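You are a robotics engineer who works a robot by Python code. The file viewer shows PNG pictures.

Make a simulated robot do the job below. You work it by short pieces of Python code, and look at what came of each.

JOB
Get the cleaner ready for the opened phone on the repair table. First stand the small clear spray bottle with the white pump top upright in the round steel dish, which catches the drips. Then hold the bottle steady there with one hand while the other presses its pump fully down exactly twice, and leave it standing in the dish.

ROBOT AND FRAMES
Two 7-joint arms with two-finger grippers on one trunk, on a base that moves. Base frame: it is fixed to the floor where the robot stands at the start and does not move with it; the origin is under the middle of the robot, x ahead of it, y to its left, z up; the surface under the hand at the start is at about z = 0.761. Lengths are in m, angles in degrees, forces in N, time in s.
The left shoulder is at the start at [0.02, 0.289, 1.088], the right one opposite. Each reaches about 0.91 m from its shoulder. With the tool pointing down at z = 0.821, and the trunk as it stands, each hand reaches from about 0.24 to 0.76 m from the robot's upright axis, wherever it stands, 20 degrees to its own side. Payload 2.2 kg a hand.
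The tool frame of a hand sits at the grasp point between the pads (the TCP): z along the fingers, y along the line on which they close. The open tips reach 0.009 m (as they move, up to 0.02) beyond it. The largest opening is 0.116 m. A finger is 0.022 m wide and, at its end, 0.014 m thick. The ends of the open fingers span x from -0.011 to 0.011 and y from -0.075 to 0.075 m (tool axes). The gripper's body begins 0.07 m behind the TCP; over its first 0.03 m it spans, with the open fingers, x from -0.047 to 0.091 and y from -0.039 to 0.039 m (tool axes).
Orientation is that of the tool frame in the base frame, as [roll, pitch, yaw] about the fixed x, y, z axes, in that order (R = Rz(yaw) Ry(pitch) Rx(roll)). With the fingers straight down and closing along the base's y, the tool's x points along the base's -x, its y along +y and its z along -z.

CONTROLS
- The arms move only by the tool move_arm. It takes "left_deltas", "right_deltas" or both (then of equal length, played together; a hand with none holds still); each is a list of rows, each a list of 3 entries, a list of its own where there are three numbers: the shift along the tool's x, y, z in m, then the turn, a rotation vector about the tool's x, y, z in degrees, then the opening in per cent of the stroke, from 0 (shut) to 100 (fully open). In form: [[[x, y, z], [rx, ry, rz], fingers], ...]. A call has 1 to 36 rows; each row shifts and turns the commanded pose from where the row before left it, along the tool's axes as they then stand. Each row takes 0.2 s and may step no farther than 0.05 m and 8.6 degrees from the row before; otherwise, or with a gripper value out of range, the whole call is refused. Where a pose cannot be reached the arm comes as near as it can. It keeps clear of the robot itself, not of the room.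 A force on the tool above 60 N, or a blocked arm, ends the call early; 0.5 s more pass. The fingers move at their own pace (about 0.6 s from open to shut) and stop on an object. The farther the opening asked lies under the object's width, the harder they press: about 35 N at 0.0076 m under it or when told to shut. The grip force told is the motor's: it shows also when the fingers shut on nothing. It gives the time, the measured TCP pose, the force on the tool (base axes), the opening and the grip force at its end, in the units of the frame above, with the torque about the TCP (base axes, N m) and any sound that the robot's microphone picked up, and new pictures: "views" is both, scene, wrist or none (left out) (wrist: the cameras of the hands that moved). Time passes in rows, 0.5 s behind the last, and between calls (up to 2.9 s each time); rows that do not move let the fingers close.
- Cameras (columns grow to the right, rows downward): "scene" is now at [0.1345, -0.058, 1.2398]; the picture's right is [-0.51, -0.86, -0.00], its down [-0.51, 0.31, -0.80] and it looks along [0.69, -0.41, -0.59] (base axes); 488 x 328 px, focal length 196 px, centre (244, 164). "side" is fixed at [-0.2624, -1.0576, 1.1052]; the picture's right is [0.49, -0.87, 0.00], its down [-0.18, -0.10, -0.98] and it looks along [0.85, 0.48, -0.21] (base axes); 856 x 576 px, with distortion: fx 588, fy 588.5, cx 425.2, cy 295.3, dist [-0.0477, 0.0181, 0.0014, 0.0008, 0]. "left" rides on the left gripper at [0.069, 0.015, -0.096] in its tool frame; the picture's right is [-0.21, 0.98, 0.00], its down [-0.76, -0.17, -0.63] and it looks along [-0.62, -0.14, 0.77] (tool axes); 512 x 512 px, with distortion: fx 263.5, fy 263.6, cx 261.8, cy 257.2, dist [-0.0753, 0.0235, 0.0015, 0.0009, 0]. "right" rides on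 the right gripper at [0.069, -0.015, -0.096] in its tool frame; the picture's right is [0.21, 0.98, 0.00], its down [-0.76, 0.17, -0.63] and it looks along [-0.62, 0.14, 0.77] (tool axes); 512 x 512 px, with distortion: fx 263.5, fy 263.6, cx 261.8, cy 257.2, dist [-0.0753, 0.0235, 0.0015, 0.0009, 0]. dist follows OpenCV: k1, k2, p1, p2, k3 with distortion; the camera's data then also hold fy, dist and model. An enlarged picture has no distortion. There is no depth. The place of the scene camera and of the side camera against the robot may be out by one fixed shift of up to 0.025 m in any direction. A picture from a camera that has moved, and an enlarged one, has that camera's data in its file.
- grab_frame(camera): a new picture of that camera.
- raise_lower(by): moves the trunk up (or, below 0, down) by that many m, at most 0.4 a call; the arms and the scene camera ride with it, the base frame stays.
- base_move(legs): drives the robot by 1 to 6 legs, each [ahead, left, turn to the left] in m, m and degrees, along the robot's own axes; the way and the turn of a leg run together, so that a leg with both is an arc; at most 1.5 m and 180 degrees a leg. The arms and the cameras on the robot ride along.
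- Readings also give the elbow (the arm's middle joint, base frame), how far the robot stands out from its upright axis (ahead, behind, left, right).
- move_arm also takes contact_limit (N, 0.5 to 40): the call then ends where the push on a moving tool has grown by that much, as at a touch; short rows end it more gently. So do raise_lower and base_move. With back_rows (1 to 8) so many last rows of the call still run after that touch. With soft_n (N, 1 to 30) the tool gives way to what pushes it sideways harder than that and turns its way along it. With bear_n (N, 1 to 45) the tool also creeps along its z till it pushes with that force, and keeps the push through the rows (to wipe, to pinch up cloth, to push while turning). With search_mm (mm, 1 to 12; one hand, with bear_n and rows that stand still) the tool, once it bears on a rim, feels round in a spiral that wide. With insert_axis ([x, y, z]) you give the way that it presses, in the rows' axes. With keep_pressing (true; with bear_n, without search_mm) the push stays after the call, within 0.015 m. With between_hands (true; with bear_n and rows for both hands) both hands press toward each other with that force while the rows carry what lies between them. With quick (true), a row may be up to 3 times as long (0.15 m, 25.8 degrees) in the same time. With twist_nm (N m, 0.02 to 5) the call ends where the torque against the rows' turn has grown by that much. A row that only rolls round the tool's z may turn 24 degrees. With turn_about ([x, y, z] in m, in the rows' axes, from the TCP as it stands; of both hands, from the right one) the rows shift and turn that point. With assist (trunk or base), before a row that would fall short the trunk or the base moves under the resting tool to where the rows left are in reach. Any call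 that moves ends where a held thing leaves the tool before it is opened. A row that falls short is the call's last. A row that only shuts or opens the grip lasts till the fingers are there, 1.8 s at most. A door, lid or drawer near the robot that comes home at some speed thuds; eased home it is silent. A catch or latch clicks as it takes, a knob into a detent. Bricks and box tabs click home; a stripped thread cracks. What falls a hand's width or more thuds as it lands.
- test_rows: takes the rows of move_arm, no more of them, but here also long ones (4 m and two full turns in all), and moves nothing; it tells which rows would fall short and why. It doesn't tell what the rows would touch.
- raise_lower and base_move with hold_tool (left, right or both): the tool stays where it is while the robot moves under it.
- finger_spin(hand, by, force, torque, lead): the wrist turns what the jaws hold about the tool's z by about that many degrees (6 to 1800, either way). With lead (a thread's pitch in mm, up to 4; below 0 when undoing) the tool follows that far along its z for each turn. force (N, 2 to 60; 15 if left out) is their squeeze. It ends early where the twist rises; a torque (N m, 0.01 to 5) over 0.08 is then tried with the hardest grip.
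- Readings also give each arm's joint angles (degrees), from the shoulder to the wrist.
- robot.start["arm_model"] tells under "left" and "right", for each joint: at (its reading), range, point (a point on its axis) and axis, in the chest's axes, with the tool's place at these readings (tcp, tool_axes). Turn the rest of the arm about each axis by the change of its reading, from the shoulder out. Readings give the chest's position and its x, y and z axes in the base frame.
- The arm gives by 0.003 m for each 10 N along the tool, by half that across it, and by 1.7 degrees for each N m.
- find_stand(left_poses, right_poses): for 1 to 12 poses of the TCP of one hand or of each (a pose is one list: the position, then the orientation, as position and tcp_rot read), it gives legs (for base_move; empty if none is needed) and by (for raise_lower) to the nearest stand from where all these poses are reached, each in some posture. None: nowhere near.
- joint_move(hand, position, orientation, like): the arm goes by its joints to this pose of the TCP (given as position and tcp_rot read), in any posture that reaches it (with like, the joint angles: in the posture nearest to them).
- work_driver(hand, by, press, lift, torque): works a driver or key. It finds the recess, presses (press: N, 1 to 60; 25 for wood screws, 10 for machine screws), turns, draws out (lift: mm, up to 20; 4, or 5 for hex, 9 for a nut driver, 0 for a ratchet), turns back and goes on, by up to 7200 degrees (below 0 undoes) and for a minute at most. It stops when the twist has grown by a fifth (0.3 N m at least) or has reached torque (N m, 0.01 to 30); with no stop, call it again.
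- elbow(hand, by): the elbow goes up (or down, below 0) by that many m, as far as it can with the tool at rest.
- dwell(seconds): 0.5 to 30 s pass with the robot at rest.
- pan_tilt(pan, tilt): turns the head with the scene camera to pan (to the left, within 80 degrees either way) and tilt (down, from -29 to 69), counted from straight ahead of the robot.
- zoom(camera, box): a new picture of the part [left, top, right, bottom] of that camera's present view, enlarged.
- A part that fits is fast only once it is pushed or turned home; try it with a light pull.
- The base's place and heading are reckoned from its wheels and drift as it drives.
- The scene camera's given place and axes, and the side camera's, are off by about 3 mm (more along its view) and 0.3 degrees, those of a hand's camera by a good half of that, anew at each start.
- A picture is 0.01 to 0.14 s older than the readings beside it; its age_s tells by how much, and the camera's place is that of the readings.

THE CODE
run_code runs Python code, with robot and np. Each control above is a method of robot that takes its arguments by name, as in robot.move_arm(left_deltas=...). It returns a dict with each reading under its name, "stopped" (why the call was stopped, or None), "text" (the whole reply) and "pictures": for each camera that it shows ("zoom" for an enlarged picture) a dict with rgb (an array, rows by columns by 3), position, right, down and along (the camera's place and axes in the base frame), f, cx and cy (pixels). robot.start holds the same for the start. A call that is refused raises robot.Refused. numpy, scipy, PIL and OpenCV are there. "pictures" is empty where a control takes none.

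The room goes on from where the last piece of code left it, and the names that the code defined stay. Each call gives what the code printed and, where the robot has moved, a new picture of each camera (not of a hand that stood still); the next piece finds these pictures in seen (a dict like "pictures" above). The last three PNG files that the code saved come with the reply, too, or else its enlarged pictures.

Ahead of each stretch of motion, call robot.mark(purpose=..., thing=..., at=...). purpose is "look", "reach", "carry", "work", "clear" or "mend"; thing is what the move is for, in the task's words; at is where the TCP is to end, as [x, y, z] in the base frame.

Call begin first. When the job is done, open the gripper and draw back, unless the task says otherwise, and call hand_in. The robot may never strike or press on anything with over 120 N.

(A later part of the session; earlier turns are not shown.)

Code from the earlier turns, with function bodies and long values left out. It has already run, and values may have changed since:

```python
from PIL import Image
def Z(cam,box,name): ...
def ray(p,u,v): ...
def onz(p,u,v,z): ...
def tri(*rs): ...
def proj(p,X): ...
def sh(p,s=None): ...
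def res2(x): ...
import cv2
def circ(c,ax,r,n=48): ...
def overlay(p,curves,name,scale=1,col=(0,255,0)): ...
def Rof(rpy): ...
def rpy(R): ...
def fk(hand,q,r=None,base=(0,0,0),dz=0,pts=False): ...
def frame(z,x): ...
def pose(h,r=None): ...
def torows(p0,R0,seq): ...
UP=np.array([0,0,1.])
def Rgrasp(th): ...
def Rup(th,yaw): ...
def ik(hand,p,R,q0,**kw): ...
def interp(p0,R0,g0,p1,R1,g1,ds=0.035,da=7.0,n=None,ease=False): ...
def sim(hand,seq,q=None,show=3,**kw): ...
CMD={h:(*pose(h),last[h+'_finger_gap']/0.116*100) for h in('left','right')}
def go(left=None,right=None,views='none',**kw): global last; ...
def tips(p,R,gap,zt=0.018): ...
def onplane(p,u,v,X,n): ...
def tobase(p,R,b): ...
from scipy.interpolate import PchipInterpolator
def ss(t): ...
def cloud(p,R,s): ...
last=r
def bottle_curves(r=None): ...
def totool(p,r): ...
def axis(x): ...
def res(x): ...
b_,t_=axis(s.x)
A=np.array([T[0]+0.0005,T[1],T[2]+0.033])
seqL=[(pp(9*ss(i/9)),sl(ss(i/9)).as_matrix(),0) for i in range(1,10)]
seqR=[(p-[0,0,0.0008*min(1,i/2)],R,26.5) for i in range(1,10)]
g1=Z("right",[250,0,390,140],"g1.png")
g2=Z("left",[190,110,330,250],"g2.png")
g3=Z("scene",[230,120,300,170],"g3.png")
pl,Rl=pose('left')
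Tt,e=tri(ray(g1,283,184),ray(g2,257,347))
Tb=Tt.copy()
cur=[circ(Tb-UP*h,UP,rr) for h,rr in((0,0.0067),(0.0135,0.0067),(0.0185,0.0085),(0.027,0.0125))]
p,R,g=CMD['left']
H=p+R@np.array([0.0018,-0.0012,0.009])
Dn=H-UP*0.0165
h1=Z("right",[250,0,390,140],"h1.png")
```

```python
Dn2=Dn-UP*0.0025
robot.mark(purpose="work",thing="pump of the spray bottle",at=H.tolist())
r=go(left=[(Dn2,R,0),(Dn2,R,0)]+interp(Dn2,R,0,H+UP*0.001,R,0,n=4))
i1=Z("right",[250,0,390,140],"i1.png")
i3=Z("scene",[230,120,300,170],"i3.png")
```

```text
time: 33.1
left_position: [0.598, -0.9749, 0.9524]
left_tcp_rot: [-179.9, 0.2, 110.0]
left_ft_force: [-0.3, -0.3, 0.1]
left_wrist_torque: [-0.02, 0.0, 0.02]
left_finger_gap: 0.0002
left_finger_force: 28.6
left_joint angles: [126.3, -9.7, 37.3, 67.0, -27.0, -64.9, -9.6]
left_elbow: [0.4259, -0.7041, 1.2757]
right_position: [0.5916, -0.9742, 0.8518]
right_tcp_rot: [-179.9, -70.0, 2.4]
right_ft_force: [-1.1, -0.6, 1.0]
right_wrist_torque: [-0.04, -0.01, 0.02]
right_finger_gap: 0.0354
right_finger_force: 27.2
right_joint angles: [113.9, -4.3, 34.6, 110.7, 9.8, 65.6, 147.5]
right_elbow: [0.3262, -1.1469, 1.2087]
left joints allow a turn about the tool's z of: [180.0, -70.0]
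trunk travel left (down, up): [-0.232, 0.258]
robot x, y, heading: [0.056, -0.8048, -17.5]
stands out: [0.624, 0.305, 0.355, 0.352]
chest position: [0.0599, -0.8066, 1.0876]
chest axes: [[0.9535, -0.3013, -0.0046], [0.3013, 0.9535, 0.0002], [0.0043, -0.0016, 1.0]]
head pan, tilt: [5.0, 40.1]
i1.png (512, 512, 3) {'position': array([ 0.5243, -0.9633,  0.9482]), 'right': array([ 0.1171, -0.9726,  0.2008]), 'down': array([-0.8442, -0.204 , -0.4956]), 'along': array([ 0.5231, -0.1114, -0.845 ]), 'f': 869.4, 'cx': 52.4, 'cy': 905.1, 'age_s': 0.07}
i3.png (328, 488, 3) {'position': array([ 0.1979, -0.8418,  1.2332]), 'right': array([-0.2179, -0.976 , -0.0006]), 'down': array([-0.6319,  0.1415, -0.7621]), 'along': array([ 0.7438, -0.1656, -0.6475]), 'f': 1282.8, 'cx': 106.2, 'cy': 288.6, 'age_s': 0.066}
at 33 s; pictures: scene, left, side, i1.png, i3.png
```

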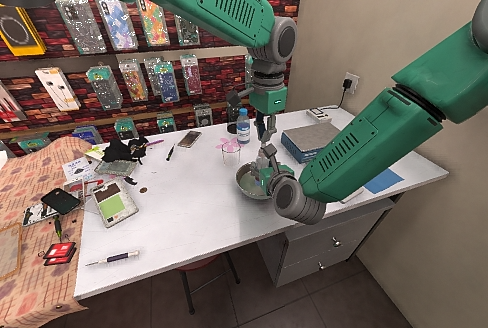

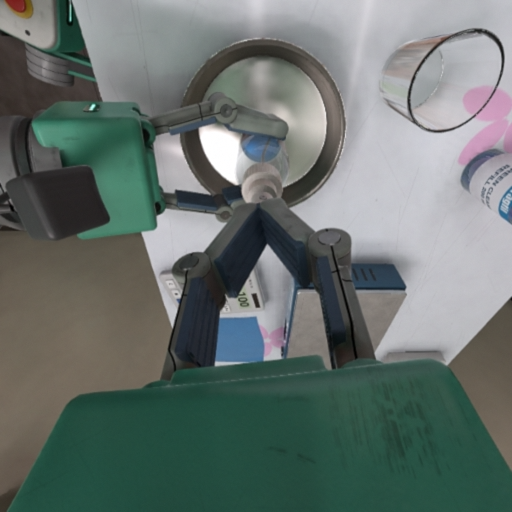

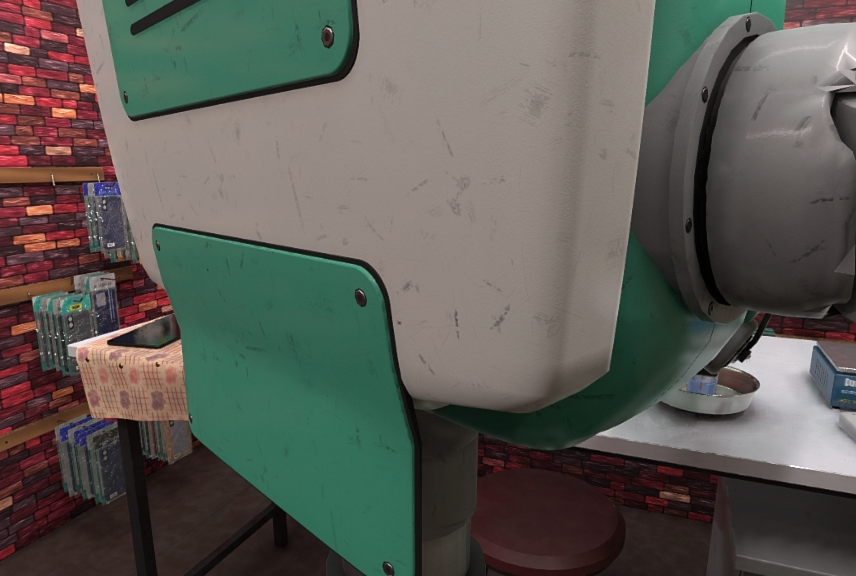

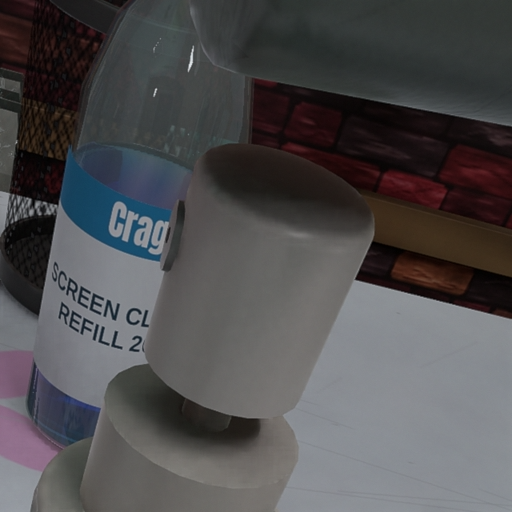

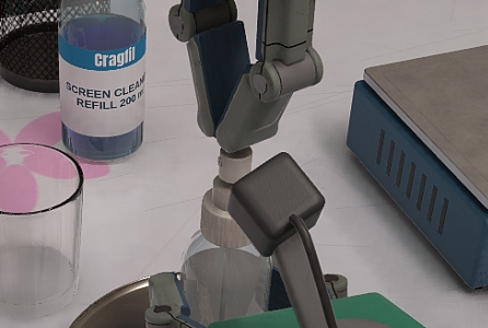

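```python
robot.mark(purpose="work",thing="pump of the spray bottle",at=[float(H[0]),float(H[1]),0.940])
r=go(left=interp(*CMD['left'],Dn2,R,0,n=7)+[(Dn2,R,0)])
j1=Z("right",[250,0,390,140],"j1.png")
```

```text
time: 34.8
left_position: [0.5973, -0.9734, 0.9392]
left_tcp_rot: [180.0, 0.6, 110.1]
left_ft_force: [-0.8, -0.6, 14.4]
left_wrist_torque: [-0.05, 0.04, 0.01]
left_finger_gap: 0.0002
left_finger_force: 28.8
left_joint angles: [125.4, -9.9, 36.7, 67.8, -27.2, -62.8, -9.4]
left_elbow: [0.4286, -0.7053, 1.2755]
right_position: [0.5913, -0.974, 0.8516]
right_tcp_rot: [179.6, -70.1, 2.9]
right_ft_force: [1.5, 0.8, -0.5]
right_wrist_torque: [-0.1, -0.02, 0.01]
right_finger_gap: 0.0354
right_finger_force: 27.1
right_joint angles: [113.7, -4.4, 34.5, 110.4, 9.8, 65.6, 147.4]
right_elbow: [0.3241, -1.1459, 1.2112]
left joints allow a turn about the tool's z of: [180.0, -70.0]
trunk travel left (down, up): [-0.232, 0.258]
robot x, y, heading: [0.0559, -0.8048, -17.5]
stands out: [0.623, 0.305, 0.355, 0.352]
chest position: [0.0577, -0.8072, 1.0879]
chest axes: [[0.9535, -0.3013, -0.0033], [0.3013, 0.9535, 0.0003], [0.0031, -0.0013, 1.0]]
head pan, tilt: [5.0, 40.1]
heard: click
j1.png (512, 512, 3) {'position': array([ 0.5241, -0.9621,  0.948 ]), 'right': array([ 0.1168, -0.9721,  0.2034]), 'down': array([-0.8444, -0.2049, -0.495 ]), 'along': array([ 0.5229, -0.1139, -0.8448]), 'f': 869.4, 'cx': 52.4, 'cy': 905.1, 'age_s': 0.072}
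at 35 s; pictures: scene, left, side, j1.png
```

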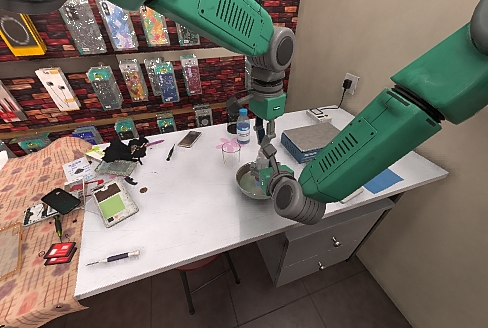

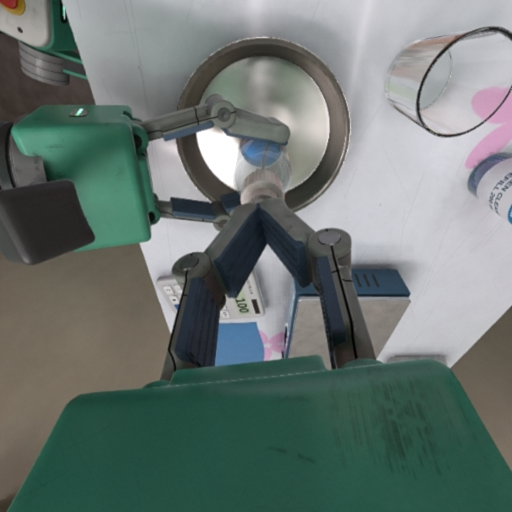

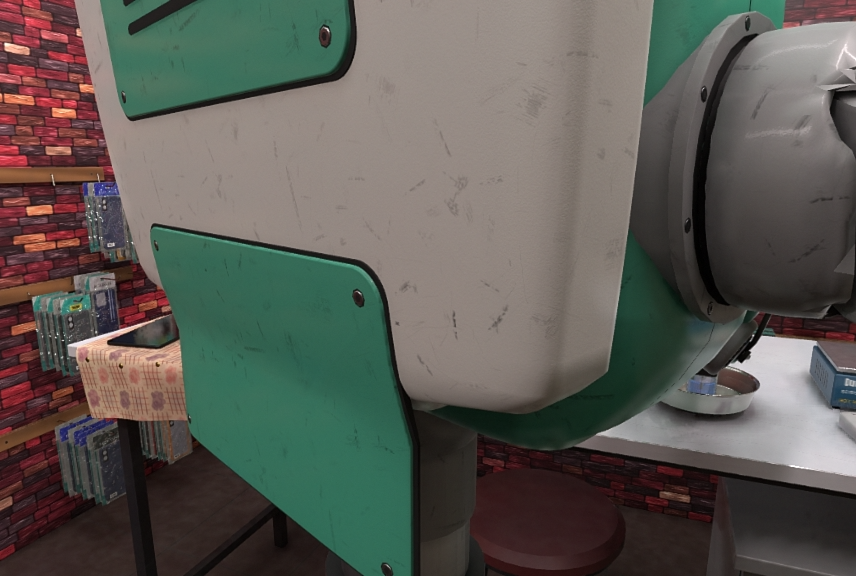

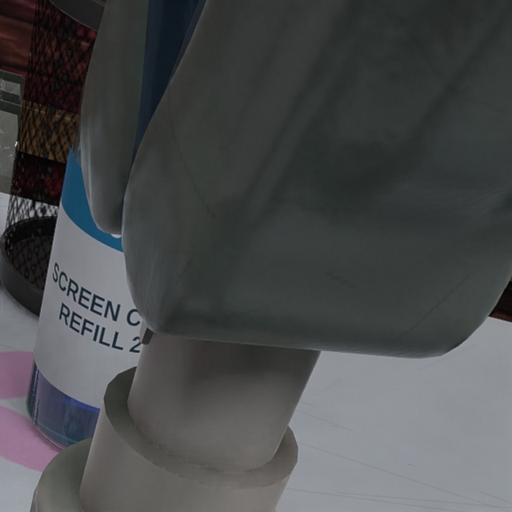

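```python
ims=[cv2.resize(np.clip(x['rgb'][180:500,80:340].astype(float)*1.6,0,255).astype(np.uint8),None,fx=2,fy=2,interpolation=cv2.INTER_CUBIC) for x in(i1,h1,j1)]
Image.fromarray(np.hstack(ims)).save('cmp.png')
jT=totool(j1,last);a=(t_-b_)/np.linalg.norm(t_-b_);n=np.cross(a,[0,1,0]);n/=np.linalg.norm(n)
for uv in((166,270),(147,338),(145,345)):
    print(uv,(onplane(jT,*uv,t_,n)-t_)@a)
sgn=np.sign((jT['position']-t_)@n)
print('head bottom',(onplane(jT,208,407,t_+sgn*n*0.0067,n)-t_)@a,'neck top',(onplane(jT,187,475,t_+sgn*n*0.0088,n)-t_)@a)
```

```text
(166, 270) -0.008525554349786548
(147, 338) -0.013356160230578867
(145, 345) -0.013887788521007662
head bottom -0.014172447725598987 neck top -0.018590431685961726
at 35 s; pictures: cmp.png
```

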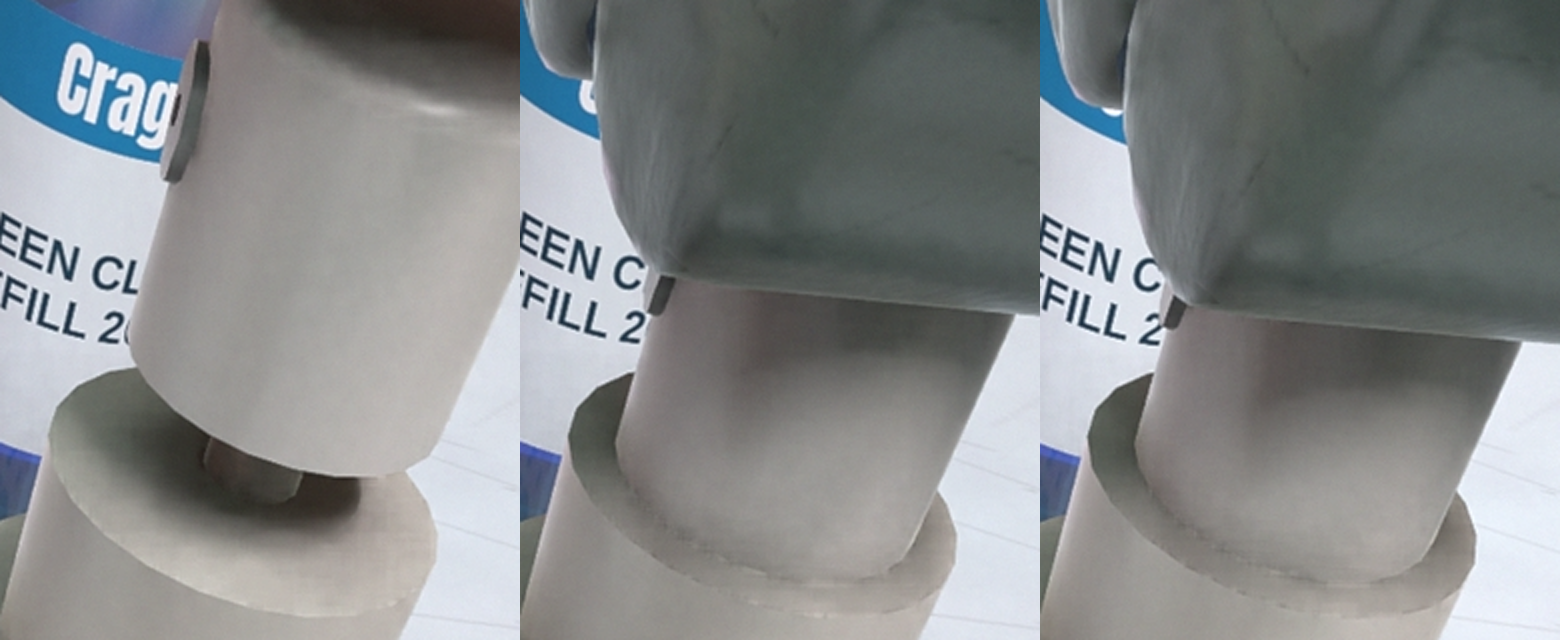

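```python
p0,R,_=CMD['left']
LE=np.array([0.60,-0.83,1.02])
pp=PchipInterpolator([0,3,5,11],[p0,p0+UP*0.022,p0+UP*0.055+[0,0.01,0],LE])
seqL=[(pp(i),R,0 if i<6 else min(100,(i-5)*25)) for i in range(1,12)]
robot.mark(purpose="clear",thing="pump of the spray bottle",at=LE.tolist())
r=go(left=seqL)
p,Rr,_=CMD['right']
RE=p-Rr[:,2]*0.125+UP*0.03
pp=PchipInterpolator([0,3,7],[p,p-Rr[:,2]*0.045,RE])
seqR=[(p,Rr,40),(p,Rr,70)]+[(pp(i),Rr,min(100,70+10*i)) for i in range(1,8)]
t=robot.test_rows(right_deltas=torows(p,Rr,seqR))['text'];print(t)
if t.startswith('every row') and not r['stopped']:
    robot.mark(purpose="clear",thing="small clear spray bottle",at=RE.tolist())
    r=go(right=seqR)
    k1=Z("scene",[205,115,315,205],"k1.png")
    k2=Z("scene",[0,130,200,290],"k2.png")
```

```text
time: 37.9
left_position: [0.5978, -0.8312, 1.0189]
left_tcp_rot: [179.7, 0.1, 110.0]
left_ft_force: [0.0, -0.1, -0.3]
left_wrist_torque: [0.03, -0.02, -0.01]
left_finger_gap: 0.1145
left_finger_force: 0.1
left_joint angles: [141.6, 7.8, 34.1, 89.6, -29.6, -63.0, -13.9]
left_elbow: [0.4032, -0.5785, 1.3579]
right_position: [0.5911, -0.9725, 0.8504]
right_tcp_rot: [-180.0, -70.0, 2.7]
right_ft_force: [-0.5, 0.3, 1.9]
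right_wrist_torque: [0.0, 0.01, 0.01]
right_finger_gap: 0.0354
right_finger_force: 27.1
right_joint angles: [113.8, -4.3, 34.6, 110.6, 9.8, 65.6, 147.5]
right_elbow: [0.3254, -1.1488, 1.2079]
left joints allow a turn about the tool's z of: [180.0, -140.0]
trunk travel left (down, up): [-0.232, 0.258]
robot x, y, heading: [0.0559, -0.8048, -17.5]
stands out: [0.595, 0.305, 0.395, 0.351]
chest position: [0.0604, -0.8056, 1.0867]
chest axes: [[0.9536, -0.3012, -0.0043], [0.3012, 0.9536, -0.0009], [0.0044, -0.0005, 1.0]]
head pan, tilt: [5.0, 40.1]
every row is in reach
time: 41.8
left_position: [0.5992, -0.833, 1.0182]
left_tcp_rot: [179.7, 0.1, 110.0]
left_ft_force: [0.0, -0.1, 0.7]
left_wrist_torque: [0.01, -0.02, 0.01]
left_finger_gap: 0.1145
left_finger_force: 0.1
left_joint angles: [141.5, 7.7, 34.1, 89.4, -29.6, -63.0, -13.9]
left_elbow: [0.4068, -0.5833, 1.3545]
right_position: [0.4748, -0.9793, 0.9218]
right_tcp_rot: [179.8, -69.9, 3.0]
right_ft_force: [0.6, -0.2, -0.3]
right_wrist_torque: [0.02, -0.01, 0.0]
right_finger_gap: 0.114
right_finger_force: 0.0
right_joint angles: [126.2, 0.4, 39.8, 136.4, 15.3, 78.7, 148.4]
right_elbow: [0.2884, -1.1642, 1.2859]
right joints allow a turn about the tool's z of: [170.0, -40.0]
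trunk travel left (down, up): [-0.232, 0.258]
robot x, y, heading: [0.0559, -0.8048, -17.5]
stands out: [0.593, 0.305, 0.394, 0.358]
chest position: [0.06, -0.806, 1.0864]
chest axes: [[0.9535, -0.3013, -0.0042], [0.3013, 0.9535, -0.0004], [0.0041, -0.0009, 1.0]]
head pan, tilt: [5.0, 40.1]
k1.png (328, 488, 3) {'position': array([ 0.1975, -0.841 ,  1.2332]), 'right': array([-0.2179, -0.976 ,  0.    ]), 'down': array([-0.6317,  0.141 , -0.7623]), 'along': array([ 0.744 , -0.1661, -0.6472]), 'f': 712.7, 'cx': 185.7, 'cy': 178.6, 'age_s': 0.093}
k2.png (328, 488, 3) {'position': array([ 0.1975, -0.841 ,  1.2332]), 'right': array([-0.2179, -0.976 ,  0.    ]), 'down': array([-0.6317,  0.141 , -0.7623]), 'along': array([ 0.744 , -0.1661, -0.6472]), 'f': 400.9, 'cx': 500.2, 'cy': 69.7, 'age_s': 0.093}
at 42 s; pictures: scene, right, left, side, k1.png, k2.png
```

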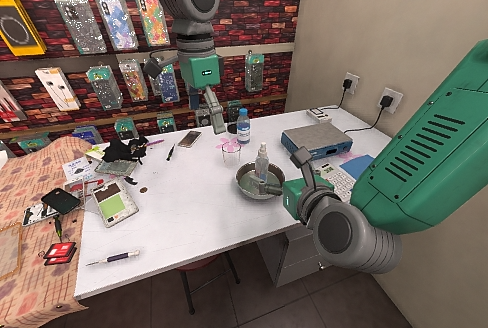

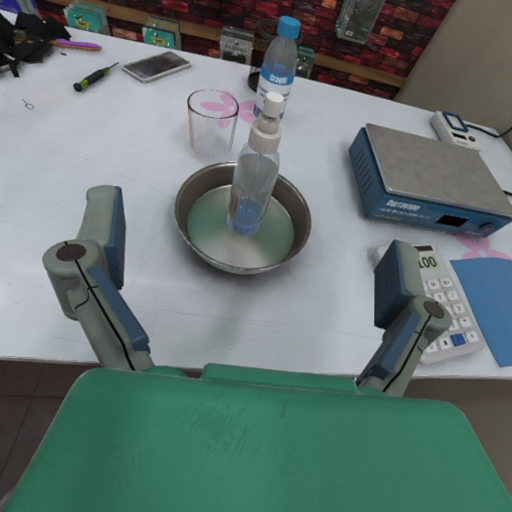

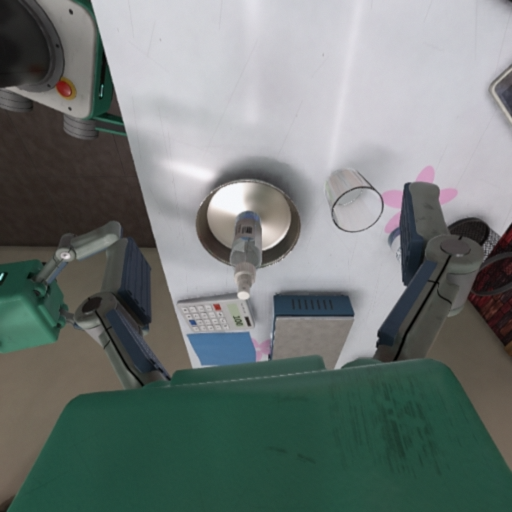

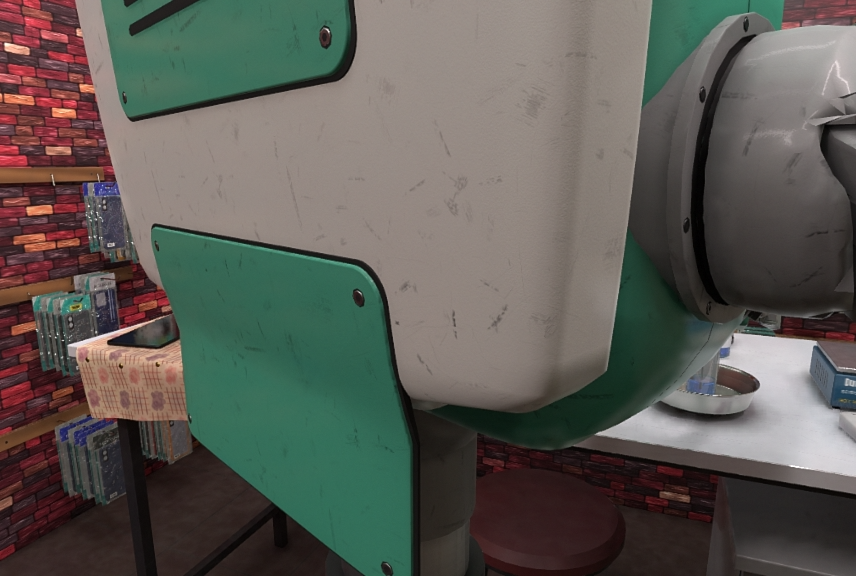

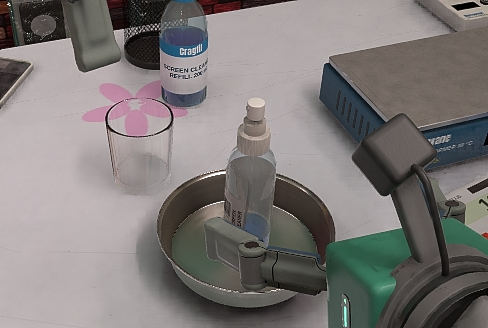

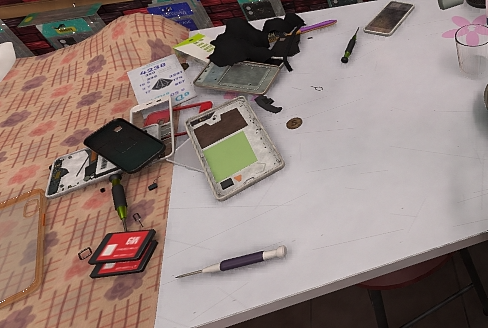

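Request:
hand_in()

```text
Handed in.
```

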